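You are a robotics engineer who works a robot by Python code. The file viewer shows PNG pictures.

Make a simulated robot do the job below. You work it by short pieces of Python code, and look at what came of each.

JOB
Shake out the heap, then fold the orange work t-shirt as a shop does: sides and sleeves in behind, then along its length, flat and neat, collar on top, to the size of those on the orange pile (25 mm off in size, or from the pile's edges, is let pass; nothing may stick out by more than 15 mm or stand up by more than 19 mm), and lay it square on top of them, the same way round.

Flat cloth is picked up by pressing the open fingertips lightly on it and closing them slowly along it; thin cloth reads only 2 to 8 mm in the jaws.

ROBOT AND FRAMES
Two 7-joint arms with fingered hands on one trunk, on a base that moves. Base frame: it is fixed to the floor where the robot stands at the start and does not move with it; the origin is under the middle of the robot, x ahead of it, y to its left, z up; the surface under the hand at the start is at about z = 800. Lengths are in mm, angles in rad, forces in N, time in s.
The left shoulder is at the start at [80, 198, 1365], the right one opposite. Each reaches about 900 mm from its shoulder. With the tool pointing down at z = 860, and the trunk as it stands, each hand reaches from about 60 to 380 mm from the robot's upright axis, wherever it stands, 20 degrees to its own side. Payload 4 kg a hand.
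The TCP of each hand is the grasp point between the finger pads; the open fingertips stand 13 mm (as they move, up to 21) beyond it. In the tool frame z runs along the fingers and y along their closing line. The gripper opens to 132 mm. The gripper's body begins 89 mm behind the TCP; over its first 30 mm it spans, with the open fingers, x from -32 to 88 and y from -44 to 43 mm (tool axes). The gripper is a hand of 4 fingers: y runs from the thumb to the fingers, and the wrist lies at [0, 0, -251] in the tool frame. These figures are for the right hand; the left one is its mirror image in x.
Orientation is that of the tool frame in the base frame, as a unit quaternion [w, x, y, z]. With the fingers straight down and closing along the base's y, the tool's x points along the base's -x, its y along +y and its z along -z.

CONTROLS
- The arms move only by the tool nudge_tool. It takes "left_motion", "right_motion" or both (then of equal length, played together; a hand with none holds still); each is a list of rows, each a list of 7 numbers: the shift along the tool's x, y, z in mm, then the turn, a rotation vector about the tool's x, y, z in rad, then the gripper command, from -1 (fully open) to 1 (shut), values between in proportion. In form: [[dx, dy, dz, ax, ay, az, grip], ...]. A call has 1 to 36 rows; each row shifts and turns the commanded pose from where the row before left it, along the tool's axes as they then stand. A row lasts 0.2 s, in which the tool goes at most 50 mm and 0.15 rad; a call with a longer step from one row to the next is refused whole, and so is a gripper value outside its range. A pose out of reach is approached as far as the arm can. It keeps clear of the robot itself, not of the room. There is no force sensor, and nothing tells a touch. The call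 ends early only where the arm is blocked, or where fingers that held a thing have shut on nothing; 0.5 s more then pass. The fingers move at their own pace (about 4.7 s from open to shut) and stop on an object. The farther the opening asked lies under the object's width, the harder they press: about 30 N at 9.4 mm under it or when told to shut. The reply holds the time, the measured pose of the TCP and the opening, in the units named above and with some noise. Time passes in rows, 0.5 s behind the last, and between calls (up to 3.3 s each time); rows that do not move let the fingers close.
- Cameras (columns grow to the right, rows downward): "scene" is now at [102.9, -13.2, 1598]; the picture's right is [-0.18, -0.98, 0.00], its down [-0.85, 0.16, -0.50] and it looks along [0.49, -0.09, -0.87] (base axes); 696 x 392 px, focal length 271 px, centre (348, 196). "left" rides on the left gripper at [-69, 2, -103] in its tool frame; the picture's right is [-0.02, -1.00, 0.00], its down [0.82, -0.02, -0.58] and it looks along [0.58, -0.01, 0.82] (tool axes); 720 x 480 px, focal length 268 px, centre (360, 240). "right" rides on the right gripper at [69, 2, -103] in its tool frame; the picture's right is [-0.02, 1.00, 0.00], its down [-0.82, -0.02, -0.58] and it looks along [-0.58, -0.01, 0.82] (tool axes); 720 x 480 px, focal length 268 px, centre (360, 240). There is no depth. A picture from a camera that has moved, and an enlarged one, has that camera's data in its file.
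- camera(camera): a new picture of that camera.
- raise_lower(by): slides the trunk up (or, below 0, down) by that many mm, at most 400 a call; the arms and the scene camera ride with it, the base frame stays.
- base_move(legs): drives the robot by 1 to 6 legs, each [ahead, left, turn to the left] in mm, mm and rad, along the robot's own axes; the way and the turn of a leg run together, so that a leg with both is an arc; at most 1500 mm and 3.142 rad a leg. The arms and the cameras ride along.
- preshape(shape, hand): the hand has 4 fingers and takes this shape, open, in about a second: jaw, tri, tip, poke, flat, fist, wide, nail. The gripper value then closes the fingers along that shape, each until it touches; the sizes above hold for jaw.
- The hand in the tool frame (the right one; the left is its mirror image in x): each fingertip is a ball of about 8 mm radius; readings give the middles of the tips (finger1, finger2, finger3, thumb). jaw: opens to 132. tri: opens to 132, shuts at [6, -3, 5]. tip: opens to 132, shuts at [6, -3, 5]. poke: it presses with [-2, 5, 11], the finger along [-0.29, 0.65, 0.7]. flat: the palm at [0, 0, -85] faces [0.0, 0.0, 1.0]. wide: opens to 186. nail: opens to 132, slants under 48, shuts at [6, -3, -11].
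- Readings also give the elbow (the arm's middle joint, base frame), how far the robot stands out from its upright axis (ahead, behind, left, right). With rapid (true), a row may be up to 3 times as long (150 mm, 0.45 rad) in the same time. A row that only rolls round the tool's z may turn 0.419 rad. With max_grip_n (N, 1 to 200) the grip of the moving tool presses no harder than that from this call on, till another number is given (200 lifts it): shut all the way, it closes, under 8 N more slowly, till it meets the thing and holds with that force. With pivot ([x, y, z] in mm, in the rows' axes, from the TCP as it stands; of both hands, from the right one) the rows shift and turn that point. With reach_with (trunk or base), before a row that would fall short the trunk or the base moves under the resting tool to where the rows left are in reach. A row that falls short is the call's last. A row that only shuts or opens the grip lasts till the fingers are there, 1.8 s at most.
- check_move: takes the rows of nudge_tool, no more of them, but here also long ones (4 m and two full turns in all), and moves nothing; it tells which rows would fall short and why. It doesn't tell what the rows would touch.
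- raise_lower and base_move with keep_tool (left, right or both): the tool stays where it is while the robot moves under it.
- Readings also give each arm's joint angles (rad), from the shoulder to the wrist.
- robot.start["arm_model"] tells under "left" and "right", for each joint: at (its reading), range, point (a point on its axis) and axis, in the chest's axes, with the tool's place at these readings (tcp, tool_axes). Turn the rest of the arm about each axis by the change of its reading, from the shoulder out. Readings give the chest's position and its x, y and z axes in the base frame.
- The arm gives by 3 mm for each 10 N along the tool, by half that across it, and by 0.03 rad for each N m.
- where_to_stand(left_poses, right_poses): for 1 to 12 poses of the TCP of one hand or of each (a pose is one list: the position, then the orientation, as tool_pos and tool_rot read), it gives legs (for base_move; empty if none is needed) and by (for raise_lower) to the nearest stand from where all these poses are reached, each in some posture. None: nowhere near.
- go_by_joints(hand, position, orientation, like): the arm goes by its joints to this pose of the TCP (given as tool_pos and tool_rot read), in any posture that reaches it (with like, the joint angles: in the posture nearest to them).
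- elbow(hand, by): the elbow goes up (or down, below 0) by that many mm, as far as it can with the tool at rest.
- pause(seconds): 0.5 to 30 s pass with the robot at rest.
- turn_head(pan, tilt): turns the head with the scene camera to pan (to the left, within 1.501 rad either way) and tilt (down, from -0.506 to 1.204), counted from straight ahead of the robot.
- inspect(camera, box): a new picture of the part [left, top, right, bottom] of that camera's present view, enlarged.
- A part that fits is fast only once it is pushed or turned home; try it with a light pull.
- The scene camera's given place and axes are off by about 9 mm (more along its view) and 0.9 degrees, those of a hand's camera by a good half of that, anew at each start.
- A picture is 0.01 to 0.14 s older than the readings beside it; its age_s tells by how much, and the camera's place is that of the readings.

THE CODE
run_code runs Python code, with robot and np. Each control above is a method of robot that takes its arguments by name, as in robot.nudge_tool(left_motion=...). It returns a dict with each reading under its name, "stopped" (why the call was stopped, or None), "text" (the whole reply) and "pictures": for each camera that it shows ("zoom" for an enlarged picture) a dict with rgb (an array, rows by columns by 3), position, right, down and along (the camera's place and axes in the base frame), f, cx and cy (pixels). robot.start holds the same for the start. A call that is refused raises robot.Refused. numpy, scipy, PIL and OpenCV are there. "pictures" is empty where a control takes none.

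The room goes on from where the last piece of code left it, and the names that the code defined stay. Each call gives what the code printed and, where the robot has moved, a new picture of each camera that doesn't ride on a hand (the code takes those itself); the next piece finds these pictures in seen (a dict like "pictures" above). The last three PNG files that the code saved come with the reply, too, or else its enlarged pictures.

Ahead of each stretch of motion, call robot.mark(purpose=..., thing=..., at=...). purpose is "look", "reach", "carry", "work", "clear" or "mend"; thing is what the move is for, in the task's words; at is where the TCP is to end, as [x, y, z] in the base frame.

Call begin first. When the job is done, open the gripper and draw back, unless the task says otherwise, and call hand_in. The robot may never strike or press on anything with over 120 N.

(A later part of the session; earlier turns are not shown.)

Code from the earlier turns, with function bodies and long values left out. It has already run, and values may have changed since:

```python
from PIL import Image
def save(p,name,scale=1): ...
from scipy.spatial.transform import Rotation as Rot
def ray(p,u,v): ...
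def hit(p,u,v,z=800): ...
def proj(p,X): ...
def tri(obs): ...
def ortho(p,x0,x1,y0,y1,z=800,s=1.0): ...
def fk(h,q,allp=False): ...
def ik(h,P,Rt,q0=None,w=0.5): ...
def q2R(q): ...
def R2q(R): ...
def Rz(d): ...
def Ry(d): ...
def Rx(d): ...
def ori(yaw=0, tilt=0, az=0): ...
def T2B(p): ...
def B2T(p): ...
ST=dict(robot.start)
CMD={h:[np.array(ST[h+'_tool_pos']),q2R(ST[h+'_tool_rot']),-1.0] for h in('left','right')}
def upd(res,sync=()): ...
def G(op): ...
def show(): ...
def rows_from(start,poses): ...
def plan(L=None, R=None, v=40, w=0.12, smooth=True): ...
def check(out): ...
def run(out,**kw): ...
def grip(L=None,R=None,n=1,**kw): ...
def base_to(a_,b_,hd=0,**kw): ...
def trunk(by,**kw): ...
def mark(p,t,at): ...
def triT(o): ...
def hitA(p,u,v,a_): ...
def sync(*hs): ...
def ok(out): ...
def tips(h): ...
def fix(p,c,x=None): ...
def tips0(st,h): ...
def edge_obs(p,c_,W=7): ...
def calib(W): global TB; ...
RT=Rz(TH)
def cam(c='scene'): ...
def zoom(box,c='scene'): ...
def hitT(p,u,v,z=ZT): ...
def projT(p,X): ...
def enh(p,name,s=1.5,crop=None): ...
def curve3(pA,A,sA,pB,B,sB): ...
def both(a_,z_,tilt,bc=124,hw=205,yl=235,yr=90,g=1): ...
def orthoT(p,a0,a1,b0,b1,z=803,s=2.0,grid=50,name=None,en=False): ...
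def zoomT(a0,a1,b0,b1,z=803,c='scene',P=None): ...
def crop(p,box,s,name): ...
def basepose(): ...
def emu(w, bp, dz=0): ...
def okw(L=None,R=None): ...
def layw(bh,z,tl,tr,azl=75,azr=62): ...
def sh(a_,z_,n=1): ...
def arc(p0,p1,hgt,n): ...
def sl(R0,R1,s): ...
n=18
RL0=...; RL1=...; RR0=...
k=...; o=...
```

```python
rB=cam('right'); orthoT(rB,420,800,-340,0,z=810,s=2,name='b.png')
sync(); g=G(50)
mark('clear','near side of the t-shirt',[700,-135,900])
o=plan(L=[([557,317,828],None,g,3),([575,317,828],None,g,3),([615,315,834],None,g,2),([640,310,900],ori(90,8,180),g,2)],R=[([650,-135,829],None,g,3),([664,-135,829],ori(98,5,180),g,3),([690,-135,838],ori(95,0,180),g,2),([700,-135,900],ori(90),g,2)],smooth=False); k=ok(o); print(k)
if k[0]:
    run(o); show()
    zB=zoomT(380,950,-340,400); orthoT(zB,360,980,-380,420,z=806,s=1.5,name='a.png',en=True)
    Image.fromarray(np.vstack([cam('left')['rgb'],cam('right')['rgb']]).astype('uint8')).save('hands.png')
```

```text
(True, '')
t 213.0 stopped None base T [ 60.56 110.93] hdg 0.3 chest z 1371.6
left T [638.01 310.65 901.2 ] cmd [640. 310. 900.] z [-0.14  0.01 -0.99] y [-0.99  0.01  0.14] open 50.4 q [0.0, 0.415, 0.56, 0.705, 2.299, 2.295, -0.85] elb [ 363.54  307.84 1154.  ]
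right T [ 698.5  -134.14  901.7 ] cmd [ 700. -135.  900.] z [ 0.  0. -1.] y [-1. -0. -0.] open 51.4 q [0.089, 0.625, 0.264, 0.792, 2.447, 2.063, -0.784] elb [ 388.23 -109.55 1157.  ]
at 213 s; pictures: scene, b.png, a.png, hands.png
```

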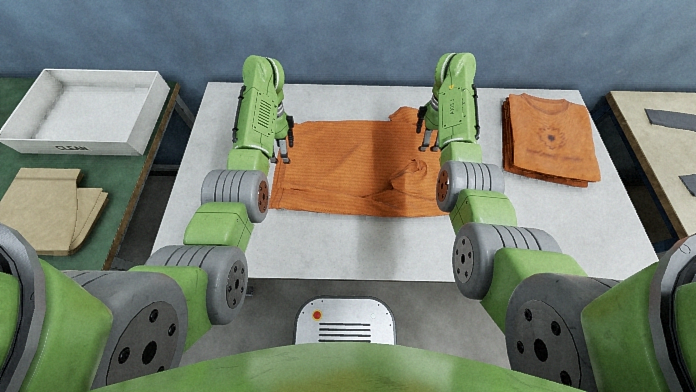

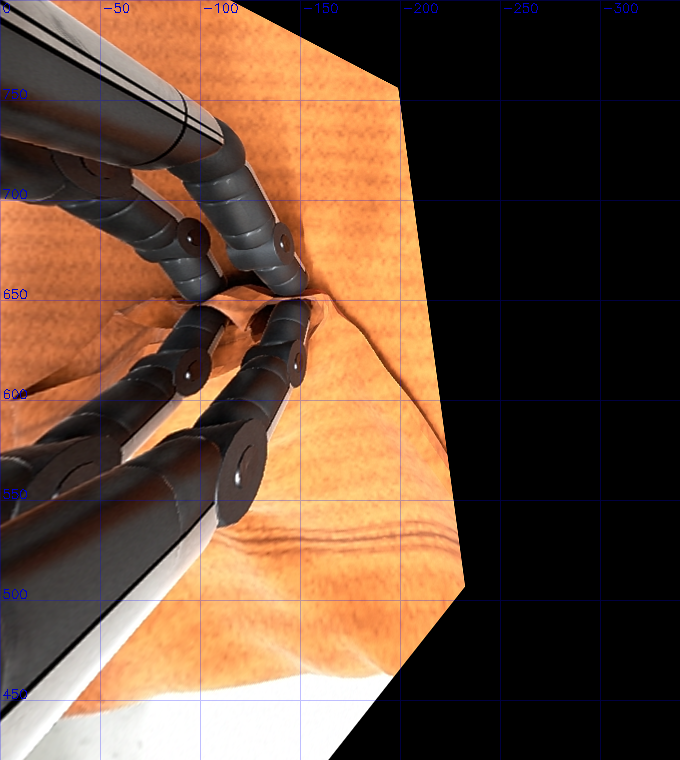

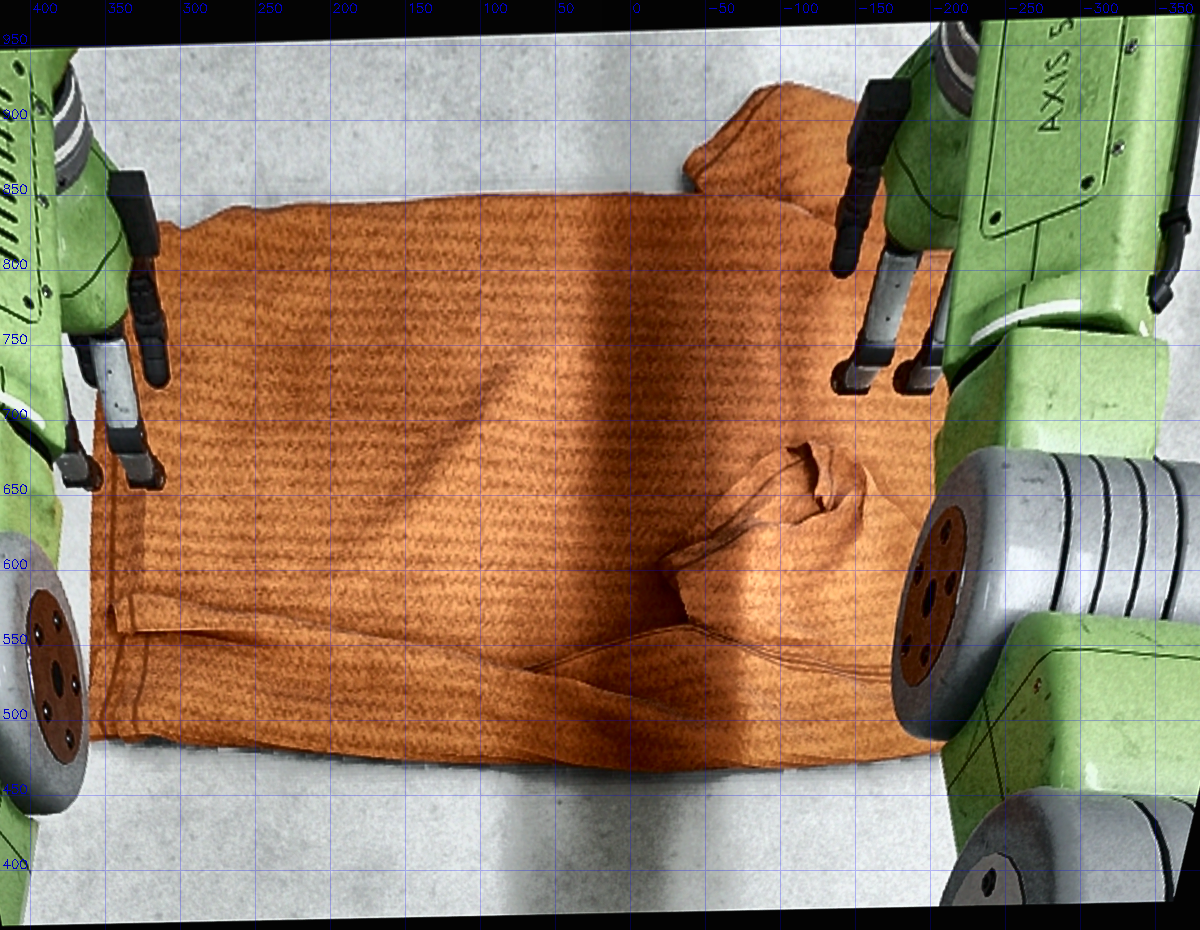

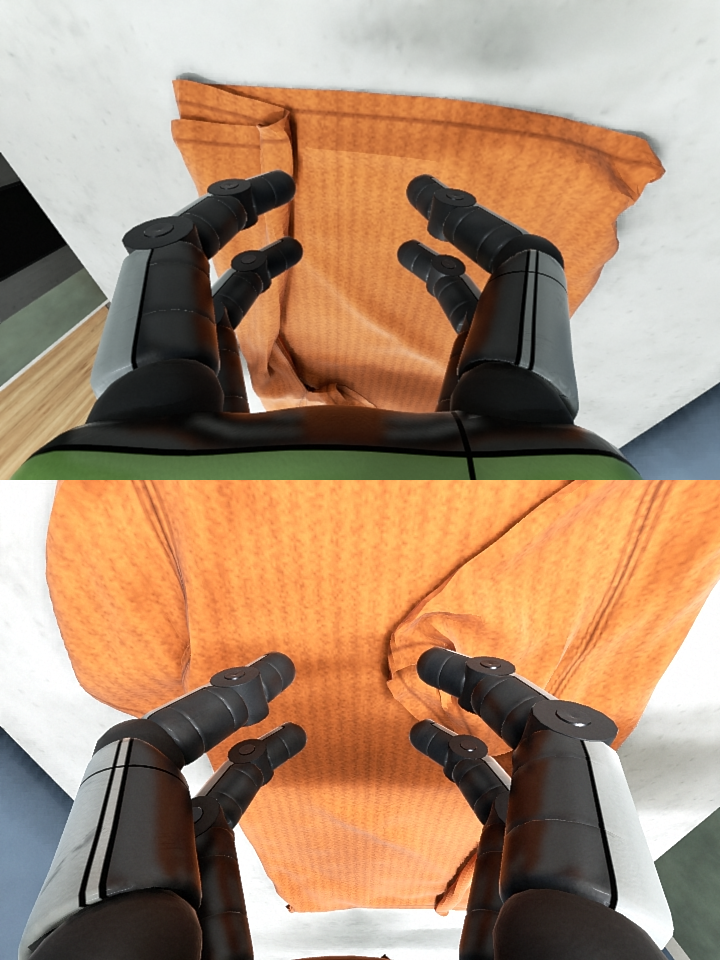

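```python
zs=zoomT(560,720,-200,0,z=815); enh(zs,'a.png',1.6)
rs=zoom([370,90,530,290],'right'); enh(rs,'b.png',1.4)
lB=cam('left'); rB=cam('right')
Image.fromarray(np.hstack([orthoT(lB,700,960,170,400,z=806,s=2.4),orthoT(rB,700,960,-280,20,z=806,s=2.4)])).save('c.png')
```

```text
at 213 s; pictures: a.png, b.png, c.png
```

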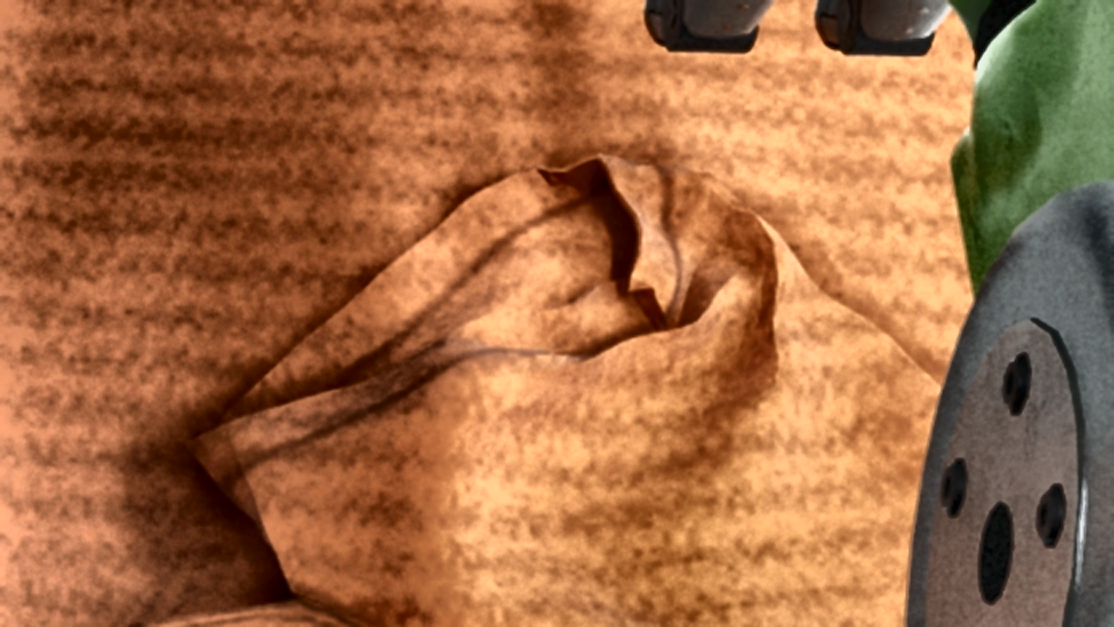

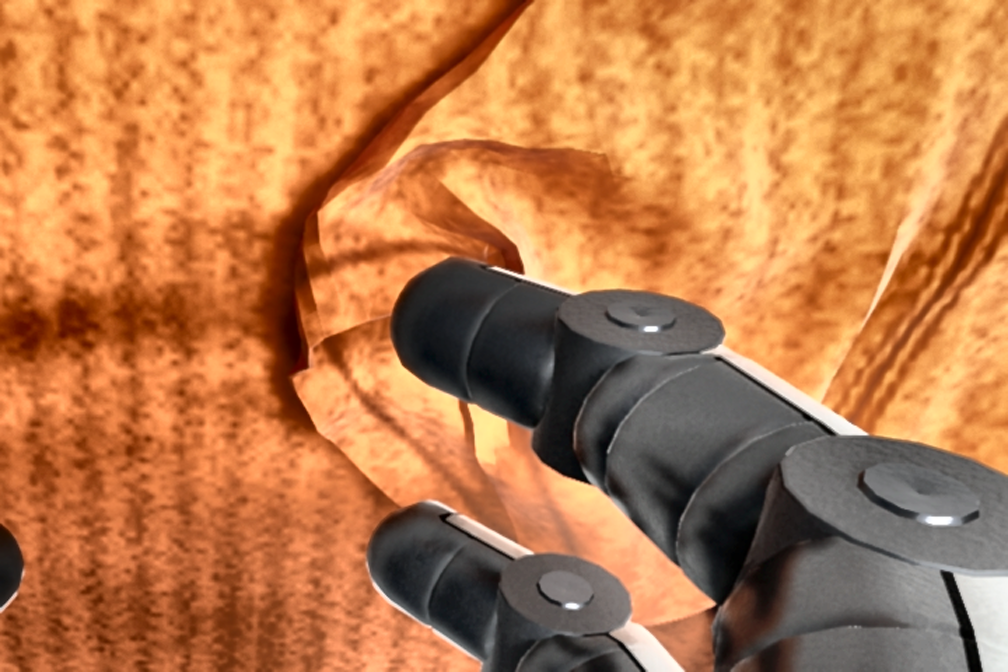

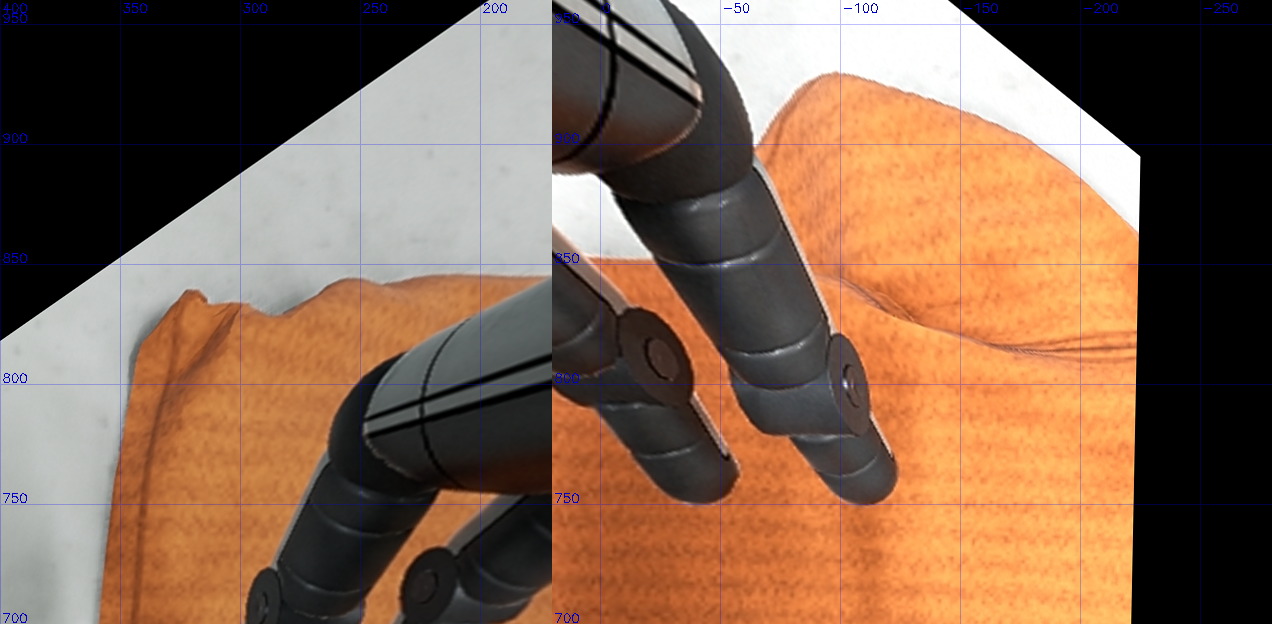

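```python
print('tip',triT([(zs,540/1.6,170/1.6),(rs,292/1.4,376/1.4)]))
print('pleat',curve3(zs,[(765,225),(775,270),(775,350),(700,180),(602,158)],1.6,rs,[(305,370),(308,220),(370,175),(430,145),(500,143),(605,158)],1.4))
print('cuff',curve3(zs,[(450,340),(520,348),(585,357)],1.6,rs,[(540,560),(500,470),(505,420),(520,260)],1.4))
sync()
for ab,dz in[(240,-130),(240,-100),(230,-130)]:
    bp=(ab,100,0)
    L=[([835,300,880],ori(90),1),([835,300,811],ori(90),1),([750,300,880],ori(90,15,0),1),([660,300,829],ori(90,30,0),1),([600,300,835],ori(90,30,0),1)]
    R=[([920,-128,880],ori(73),1),([920,-128,811],ori(73),1),([750,-128,930],ori(85,15,0),1),([580,-128,832],ori(100,30,0),1),([530,-128,840],ori(100,30,0),1)]
    print(ab,dz,okw([emu(w,bp,dz) for w in L],[emu(w,bp,dz) for w in R]))
```

```text
tip (array([ 676.21, -101.77,  814.5 ]), array([0.9, 0.9]))
pleat [[ 657.29 -151.44  821.1     0.06]
 [ 646.35 -153.17  819.11    0.01]
 [ 625.41 -151.09  818.33    0.04]
 [ 672.79 -139.39  815.66    0.02]
 [ 674.95 -115.52  820.58    0.14]]
cuff [[ 625.42  -76.49  819.62    0.01]
 [ 626.07  -93.32  815.74    0.08]
 [ 626.36 -109.26  811.75    0.02]]
240 -130 (False, "right hand would fall short: row 4, 5 (row 4: the arm would meet the robot's body; short by 48.0 mm and 0.087 rad; no clear posture reaches the last pose from here; it do")
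240 -100 (False, "right hand would fall short: row 4, 5 (row 4: the arm would meet the robot's body; short by 46.0 mm and 0.087 rad; no clear posture reaches the last pose from here; it do")
230 -130 (False, "right hand would fall short: row 4, 5 (row 4: the arm would meet the robot's body; short by 23.0 mm and 0.035 rad; no clear posture reaches the last pose from here; it do")
at 213 s; pictures: scene
```

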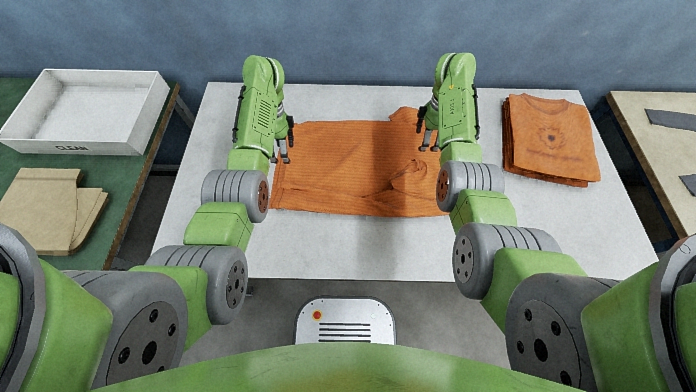

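```python
for ab,bb,dz,tl,yr in[(230,50,-110,25,92),(230,50,-110,18,92),(230,50,-110,12,90),(220,50,-130,20,92),(230,20,-110,20,92),(230,70,-110,15,85)]:
    bp=(ab,bb,0)
    L=[([835,300,880],ori(90),1),([835,300,811],ori(90),1),([750,300,880],ori(90,15,0),1),([660,300,829],ori(90,30,0),1),([600,300,835],ori(90,30,0),1)]
    R=[([920,-128,880],ori(73),1),([920,-128,811],ori(73),1),([750,-128,930],ori(82,10,0),1),([580,-128,832],ori(yr,tl,0),1),([535,-128,840],ori(yr,tl,0),1),([530,-128,900],ori(yr-10,tl-5,0),1)]
    print(ab,bb,dz,tl,yr,okw([emu(w,bp,dz) for w in L+L[-1:]],[emu(w,bp,dz) for w in R]))
```

```text
230 50 -110 25 92 (True, '')
230 50 -110 18 92 (True, '')
230 50 -110 12 90 (True, '')
220 50 -130 20 92 (True, '')
230 20 -110 20 92 (True, '')
230 70 -110 15 85 (False, "left hand would fall short: row 5, 6 (row 5: the arm would meet the robot's body; short by 10.0 mm and 0.0 rad; the last pose is in reach with the trunk moved by -50.0 mm")
at 213 s; pictures: scene
```

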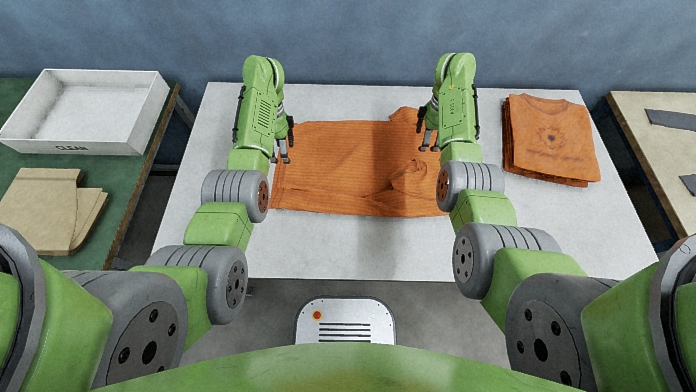

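```python
mark('reach','far sleeve and hem corner of the t-shirt',[920,-128,812])
base_to(228,50,0); show()
trunk(-115,keep_tool='both'); show()
g=G(52)
o=plan(L=[([833,300,872],ori(90),g)],R=[([918,-128,872],ori(73),g)],v=30,w=0.12); k=ok(o); print(k)
if k[0]:
    run(o); show()
    lB=cam('left'); rB=cam('right')
    Image.fromarray(np.hstack([orthoT(lB,720,960,200,400,z=805,s=2.6),orthoT(rB,740,980,-240,10,z=805,s=2.6)])).save('c.png')
    Image.fromarray(np.vstack([lB['rgb'],rB['rgb']]).astype('uint8')).save('hands.png')
    zB=zoomT(380,950,-340,400); orthoT(zB,360,980,-380,420,z=806,s=1.5,name='a.png',en=True)
```

```text
t 215.4 stopped None base T [224.7   48.28] hdg 0.1 chest z 1371.6
left T [806.31 248.18 900.5 ] cmd [806.31 248.18 900.5 ] z [-0.14  0.   -0.99] y [-0.99  0.    0.14] open 50.4 q [0.002, 0.41, 0.565, 0.709, 2.3, 2.299, -0.852] elb [ 529.29  246.29 1153.  ]
right T [ 866.54 -195.85  900.3 ] cmd [ 866.54 -195.85  900.3 ] z [-0.  0. -1.] y [-1. -0.  0.] open 51.4 q [0.087, 0.62, 0.267, 0.798, 2.445, 2.066, -0.785] elb [ 554.93 -170.78 1156.  ]
t 218.7 stopped None base T [224.6   48.24] hdg 0.1 chest z 1321.2
left T [805.3  248.36 902.2 ] cmd [805.3  248.36 902.2 ] z [-0.14  0.   -0.99] y [-0.99  0.    0.14] open 50.4 q [0.002, 0.387, 0.693, 0.723, 2.138, 2.524, -1.014] elb [ 531.51  246.01 1118.  ]
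right T [ 865.9  -195.54  902.1 ] cmd [ 865.9  -195.54  902.1 ] z [ 0.  0. -1.] y [-1. -0. -0.] open 51.4 q [0.087, 0.634, 0.274, 0.927, 2.297, 2.311, -0.934] elb [ 558.42 -171.67 1111.  ]
(True, '')
t 220.7 stopped None base T [224.6   48.24] hdg 0.1 chest z 1321.2
left T [833.77 299.48 871.4 ] cmd [833. 300. 872.] z [ 0. -0. -1.] y [-1.  0. -0.] open 52.1 q [0.098, 0.41, 0.524, 0.848, 2.351, 2.227, -0.897] elb [ 524.84  268.04 1096.  ]
right T [ 919.61 -128.45  871.1 ] cmd [ 918. -128.  872.] z [ 0. -0. -1.] y [-0.96  0.29 -0.  ] open 52.8 q [-0.03, 1.066, -0.087, 0.541, 2.564, 1.831, -0.246] elb [ 611.67 -139.19 1177.  ]
at 221 s; pictures: scene, c.png, hands.png, a.png
```

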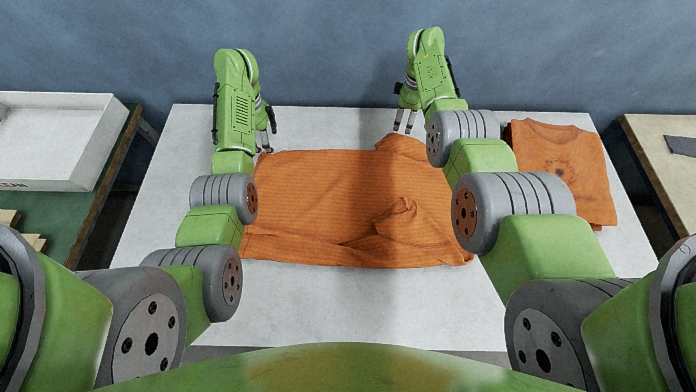

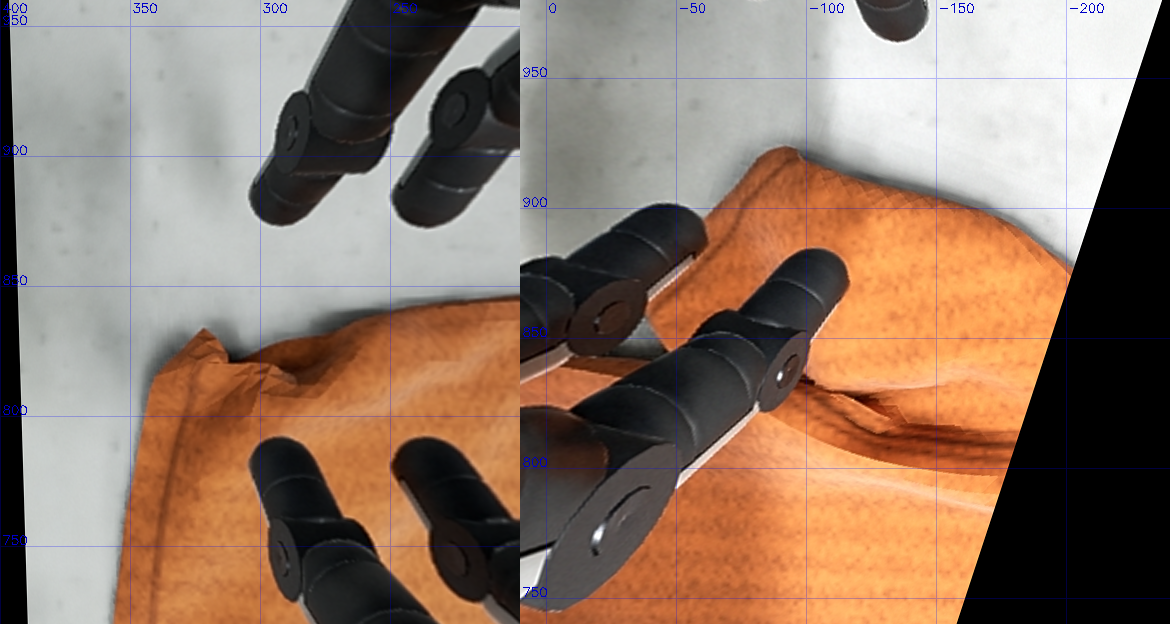

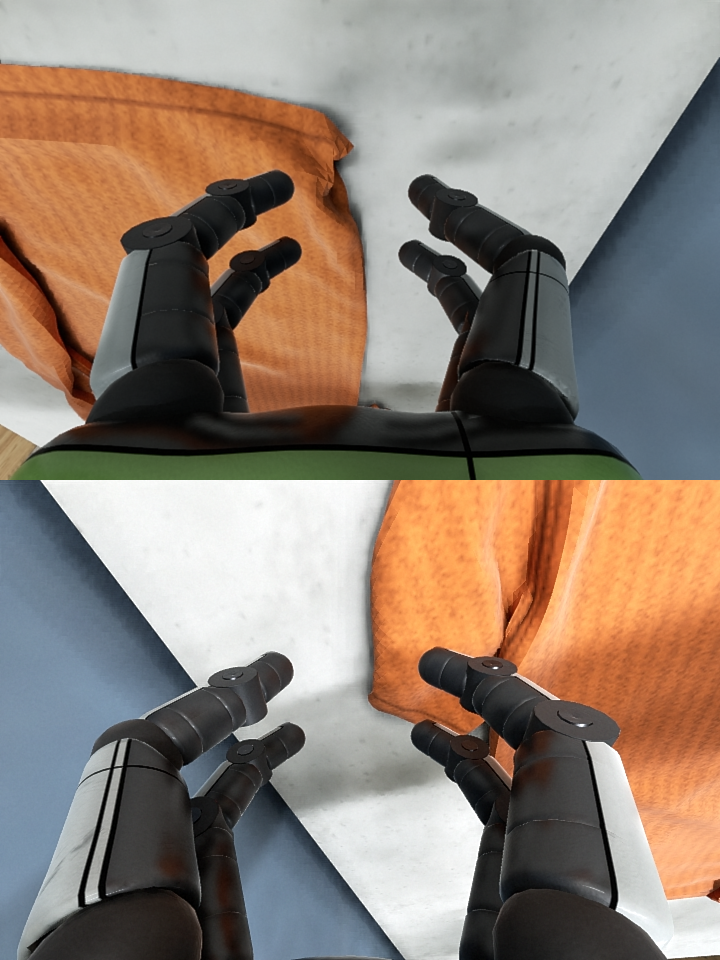

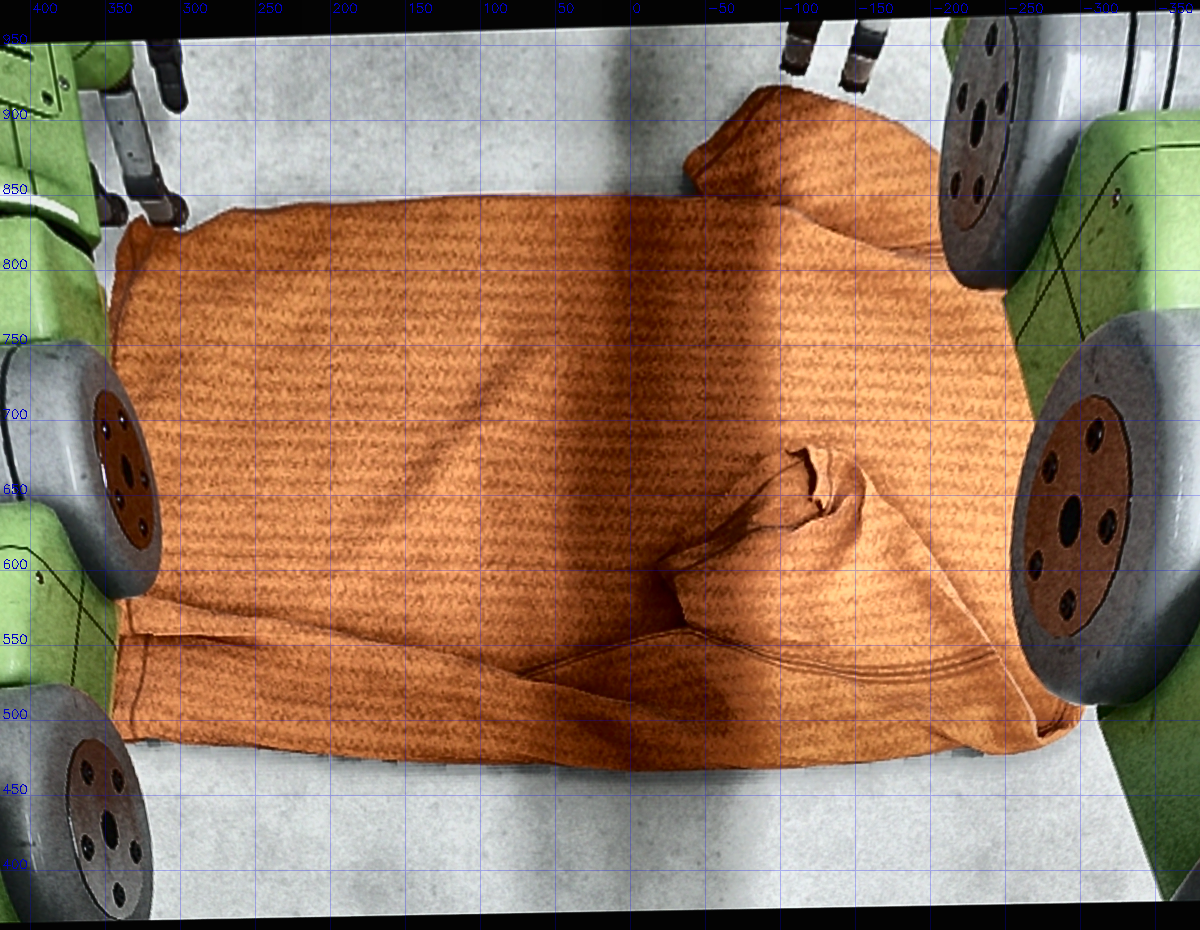

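```python
sync()
L=[([826,296,811],ori(90),1),([750,300,880],ori(90,15,0),1),([660,300,829],ori(90,30,0),1),([600,300,835],ori(90,30,0),1)]
R=[([912,-120,811],ori(73),1),([750,-128,930],ori(82,10,0),1),([580,-122,832],ori(95,25,0),1),([535,-122,840],ori(95,25,0),1)]
k=okw(L,R); print(k)
if k[0]:
    o=plan(L=[([826,296,826],ori(90),g,3),([826,296,812.5],None,g,2)],R=[([912,-120,826],ori(73),g,3),([912,-120,812.5],None,g,2)],smooth=False)
    run(o); show()
    grip(L=1,R=1,n=2); show(); print(ST['left_fingertips'],ST['right_fingertips'])
    Image.fromarray(np.vstack([cam('left')['rgb'],cam('right')['rgb']]).astype('uint8')).save('hands.png')
    zB=zoomT(380,950,-340,400); orthoT(zB,360,980,-380,420,z=806,s=1.5,name='a.png',en=True)
```

```text
(False, "left hand would fall short: row 4 (row 4: the arm would meet the robot's body; short by 25.0 mm and 0.0 rad; the last pose is in reach with the trunk moved by -100.0 mm;  | right hand would fall short: row 1 (row 1: the arm is stretched; short by 31.0 mm and 0.0 rad; another posture of the arm reaches the last pose; with reach_with the robot")
at 221 s; pictures: scene
```

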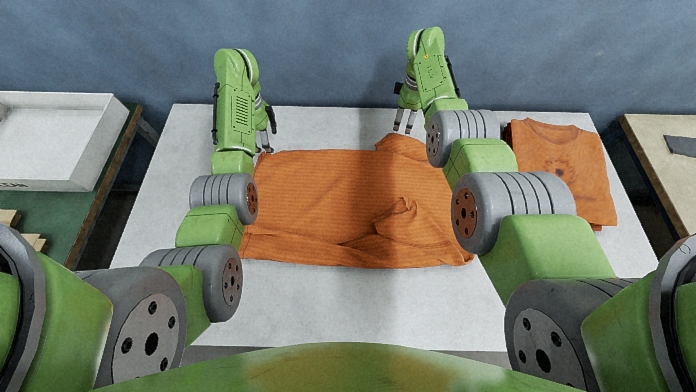

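```python
bp=basepose()
L=[([826,296,811],ori(90),1),([750,300,880],ori(90,15,0),1),([660,300,829],ori(90,25,0),1),([615,300,835],ori(90,25,0),1)]
for dz in(-45,-50,-70):
    print(dz,okw([emu(w,bp,dz) for w in L],[emu(w,bp,dz) for w in R]))
```

```text
-45 (True, '')
-50 (True, '')
-70 (True, '')
at 221 s; pictures: scene
```

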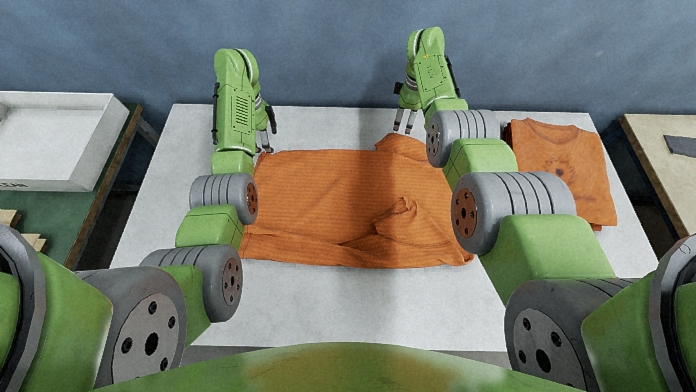

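```python
trunk(-42); show()
o=plan(L=[([826,296,825],ori(90),g,1),([826,296,812.5],None,g,2)],R=[([912,-120,825],ori(73),g,1),([912,-120,812.5],None,g,2)],smooth=False); k=ok(o); print(k)
if k[0]:
    run(o); show()
    grip(L=1,R=1,n=2); show(); print(ST['left_fingertips'],ST['right_fingertips'])
    Image.fromarray(np.vstack([cam('left')['rgb'],cam('right')['rgb']]).astype('uint8')).save('hands.png')
    zB=zoomT(380,950,-340,400); orthoT(zB,360,980,-380,420,z=806,s=1.5,name='a.png',en=True)
```

```text
t 221.9 stopped None base T [224.6   48.24] hdg 0.1 chest z 1279.2
left T [833.51 299.91 830.3 ] cmd [833.51 299.91 830.3 ] z [ 0. -0. -1.] y [-1.  0. -0.] open 52.1 q [0.099, 0.414, 0.517, 0.857, 2.347, 2.232, -0.902] elb [ 525.78  268.37 1054.  ]
right T [ 918.94 -128.05  830.4 ] cmd [ 918.94 -128.05  830.4 ] z [ 0. -0. -1.] y [-0.96  0.29 -0.  ] open 52.8 q [-0.031, 1.066, -0.084, 0.541, 2.56, 1.836, -0.248] elb [ 611.67 -139.19 1135.  ]
(True, '')
t 223.3 stopped None base T [224.51  48.21] hdg 0.1 chest z 1279.4
left T [826.34 295.59 815.  ] cmd [826.  296.  812.5] z [-0. -0. -1.] y [-1. -0.  0.] open 52.5 q [0.093, 0.398, 0.489, 0.867, 2.37, 2.192, -0.869] elb [ 520.45  265.44 1047.  ]
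right T [ 912.1  -119.75  816.  ] cmd [ 912.  -120.   812.5] z [ 0.  0. -1.] y [-0.96  0.29  0.  ] open 52.8 q [-0.045, 1.063, -0.105, 0.525, 2.583, 1.791, -0.213] elb [ 610.02 -134.48 1131.  ]
t 226.8 stopped None base T [224.6   48.24] hdg 0.1 chest z 1279.3
left T [827.   295.51 815.2 ] cmd [826.  296.  812.5] z [ 0. -0. -1.] y [-1. -0. -0.] open 0.0 q [0.093, 0.394, 0.49, 0.873, 2.372, 2.19, -0.867] elb [ 519.17  266.05 1046.  ]
right T [ 912.49 -120.25  815.9 ] cmd [ 912.  -120.   812.5] z [ 0.  0. -1.] y [-0.96  0.29 -0.  ] open 0.0 q [-0.042, 1.045, -0.094, 0.546, 2.583, 1.799, -0.22] elb [ 608.46 -136.08 1127.  ]
[[-18.2, 14.1, 4.6], [18.1, 12.7, 4.4], [17.9, -3.0, 5.8], [-18.1, -1.9, 6.4]] [[18.2, 10.1, 4.3], [-17.4, 9.4, 5.1], [-17.2, -6.0, 5.5], [19.4, -1.9, 5.9]]
at 228 s; pictures: scene, hands.png, a.png
```

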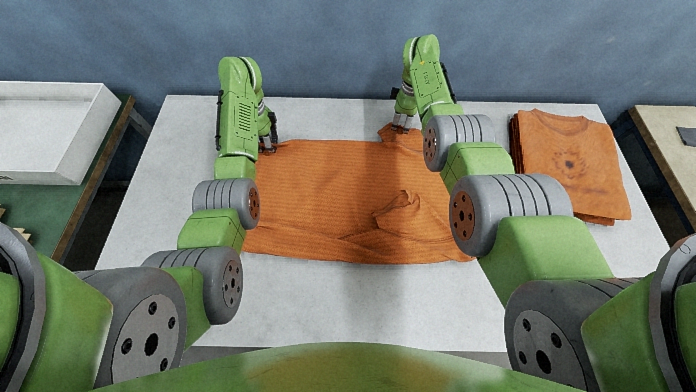

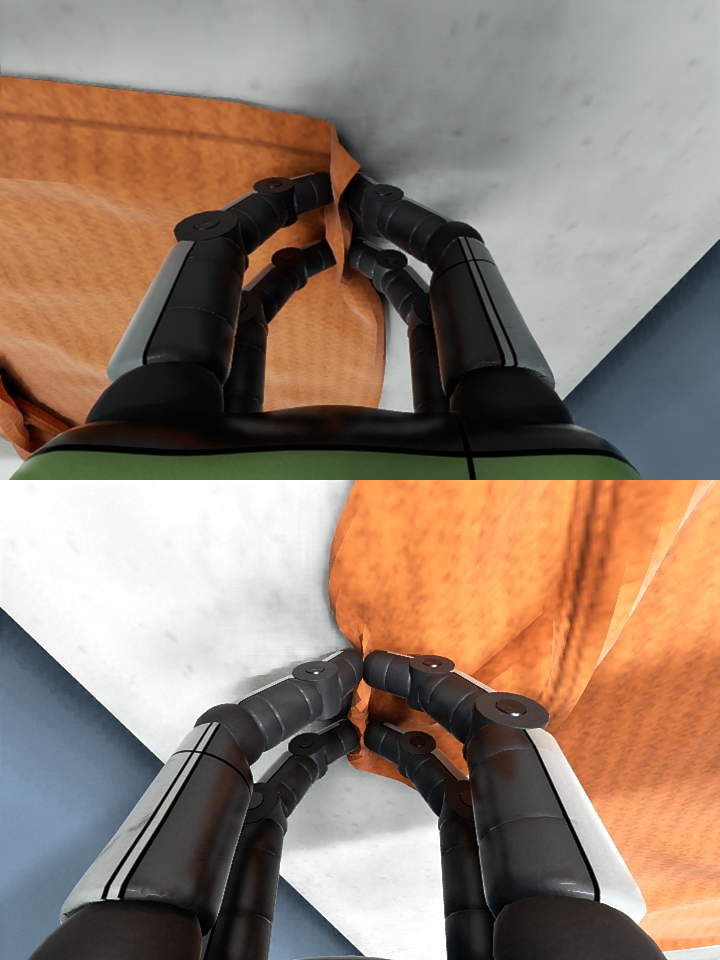

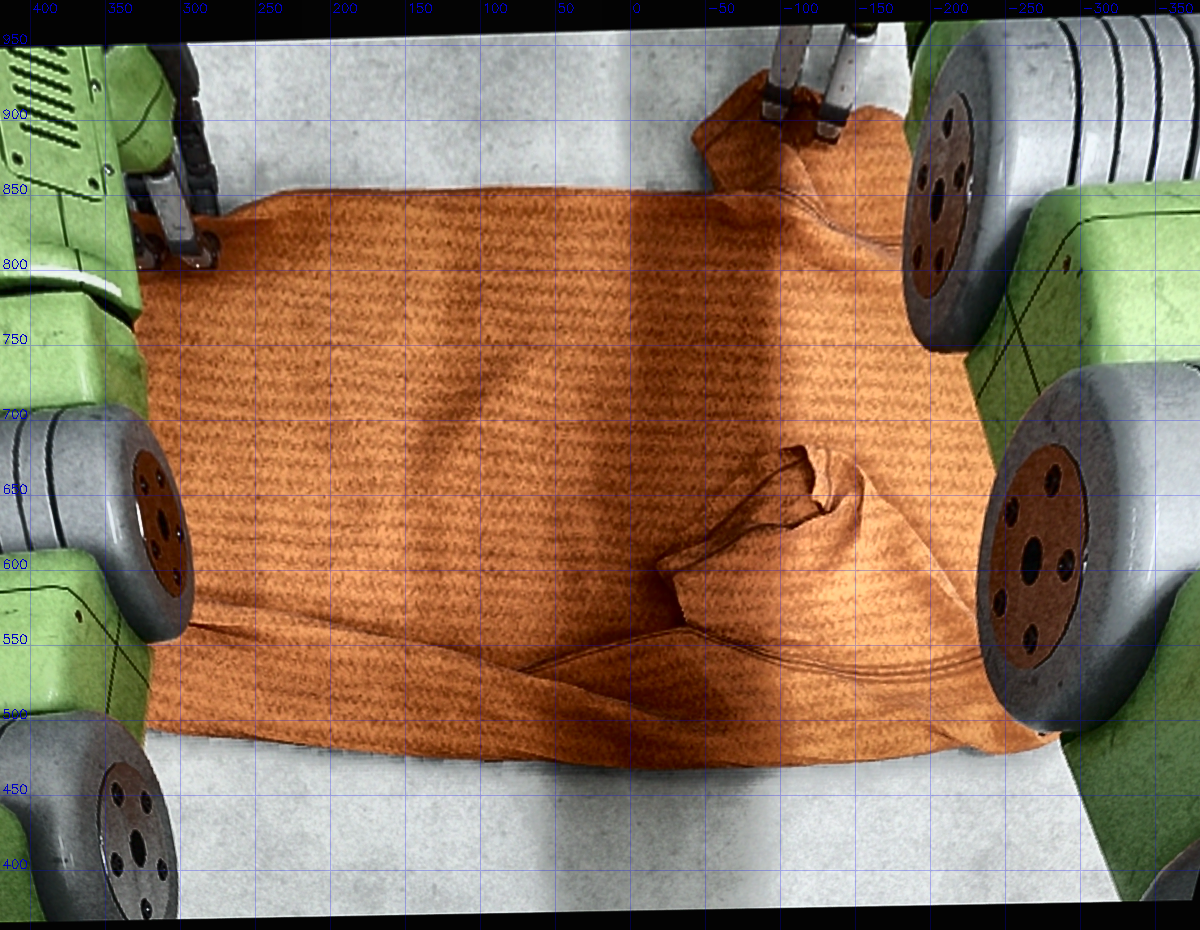

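```python
n=18
RL0=RT.T@CMD['left'][1]; RR0=RT.T@CMD['right'][1]; RL1=ori(90,25,0); RR1=ori(97,25,0)
o=plan(L=[(p,sl(RL0,RL1,(i+1)/n),1,1) for i,p in enumerate(arc([826,296,818],[673,296,830],52,n))],R=[(p,sl(RR0,RR1,((i+1)/n)),1,1) for i,p in enumerate(arc([912,-120,818],[588,-122,838],112,n))],smooth=False)
k=ok(o); print(k)
if k[0]:
    mark('work','fold the far side and sleeve of the t-shirt in',[588,-122,838])
    run(o); show()
    zB=zoomT(380,950,-340,400); orthoT(zB,400,900,-380,420,z=808,s=1.5,name='a.png',en=True)
    lB=cam('left'); rB=cam('right')
    Image.fromarray(np.vstack([lB['rgb'],rB['rgb']]).astype('uint8')).save('hands.png')
```

```text
(True, '')
t 232.2 stopped None base T [224.6   48.24] hdg 0.1 chest z 1279.2
left T [673.57 296.32 828.4 ] cmd [673. 296. 830.] z [ 0.42  0.   -0.91] y [-0.91  0.   -0.42] open 0.0 q [0.188, -0.503, 0.616, 1.864, 2.627, 1.874, -0.777] elb [277.34 239.42 969.  ]
right T [ 588.34 -121.95  836.5 ] cmd [ 588. -122.  838.] z [ 0.42 -0.   -0.91] y [-0.9  -0.12 -0.42] open 0.0 q [-0.155, -0.585, 0.26, 2.334, 2.45, 1.923, -0.595] elb [ 194.66 -167.99  969.  ]
at 232 s; pictures: scene, a.png, hands.png
```

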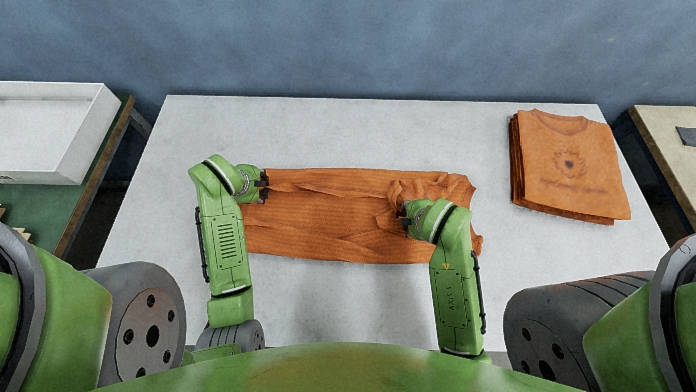

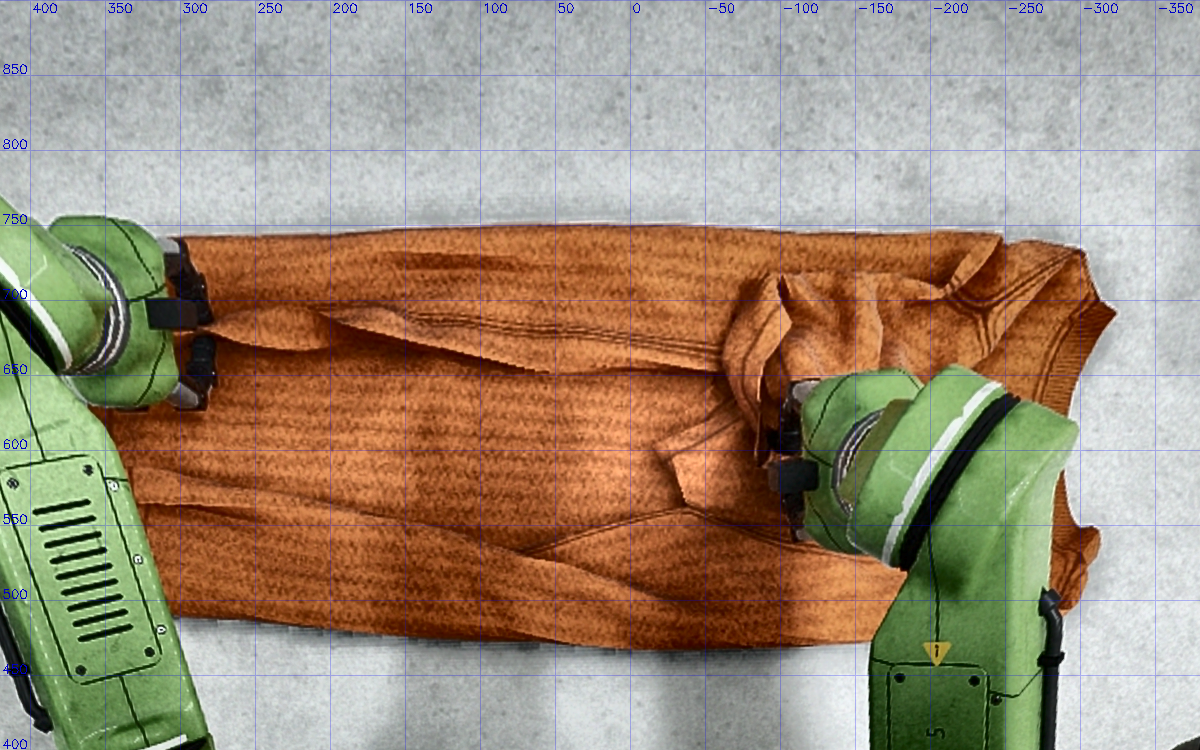

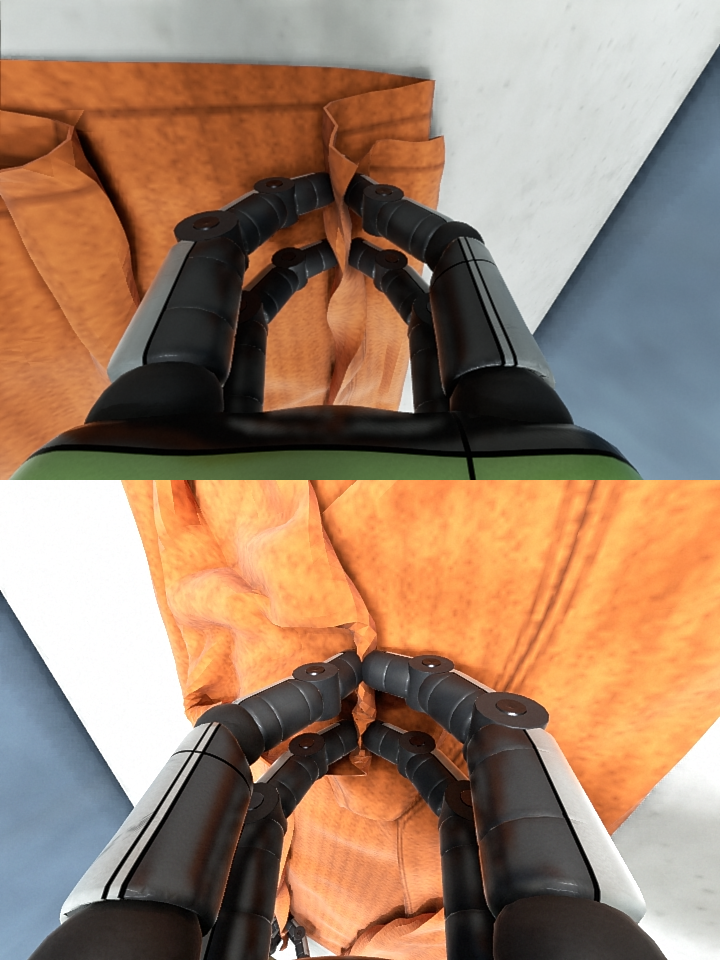

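```python
zs=zoomT(560,770,-320,-20,z=815); enh(zs,'a.png',1.8)
rs=cam('right')
sync(); g=G(50)
mark('clear','far side of the t-shirt',[540,-122,900])
o=plan(L=[([673,296,829],None,g,3),([657,296,829],None,g,3),([625,296,836],None,g,2),([615,290,900],ori(90,15,0),g,2)],R=[([588,-122,838],None,g,3),([574,-122,838],ori(95,22,0),g,3),([548,-122,846],ori(92,18,0),g,2),([548,-115,905],ori(80,10,0),g,2)],smooth=False); k=ok(o); print(k)
if k[0]:
    run(o); show()
    zs2=zoomT(520,770,-320,-20,z=815); enh(zs2,'b.png',1.8)
    lB=cam('left'); rB=cam('right'); enh(rB,'c.png',1.5)
```

```text
(True, '')
t 235.8 stopped None base T [224.51  48.21] hdg 0.1 chest z 1280.0
left T [614.71 290.06 901.3 ] cmd [615. 290. 900.] z [ 0.26  0.   -0.97] y [-0.97  0.   -0.26] open 50.0 q [0.173, -0.661, 0.962, 1.887, 2.204, 2.499, -1.141] elb [284.27 240.79 998.  ]
right T [ 547.01 -114.42  905.2 ] cmd [ 548. -115.  905.] z [ 0.18  0.   -0.98] y [-0.97  0.17 -0.17] open 51.4 q [-0.173, -0.782, 0.887, 2.112, 1.88, 2.789, -0.897] elb [ 241.37 -162.19  998.  ]
at 236 s; pictures: scene, a.png, b.png, c.png
```

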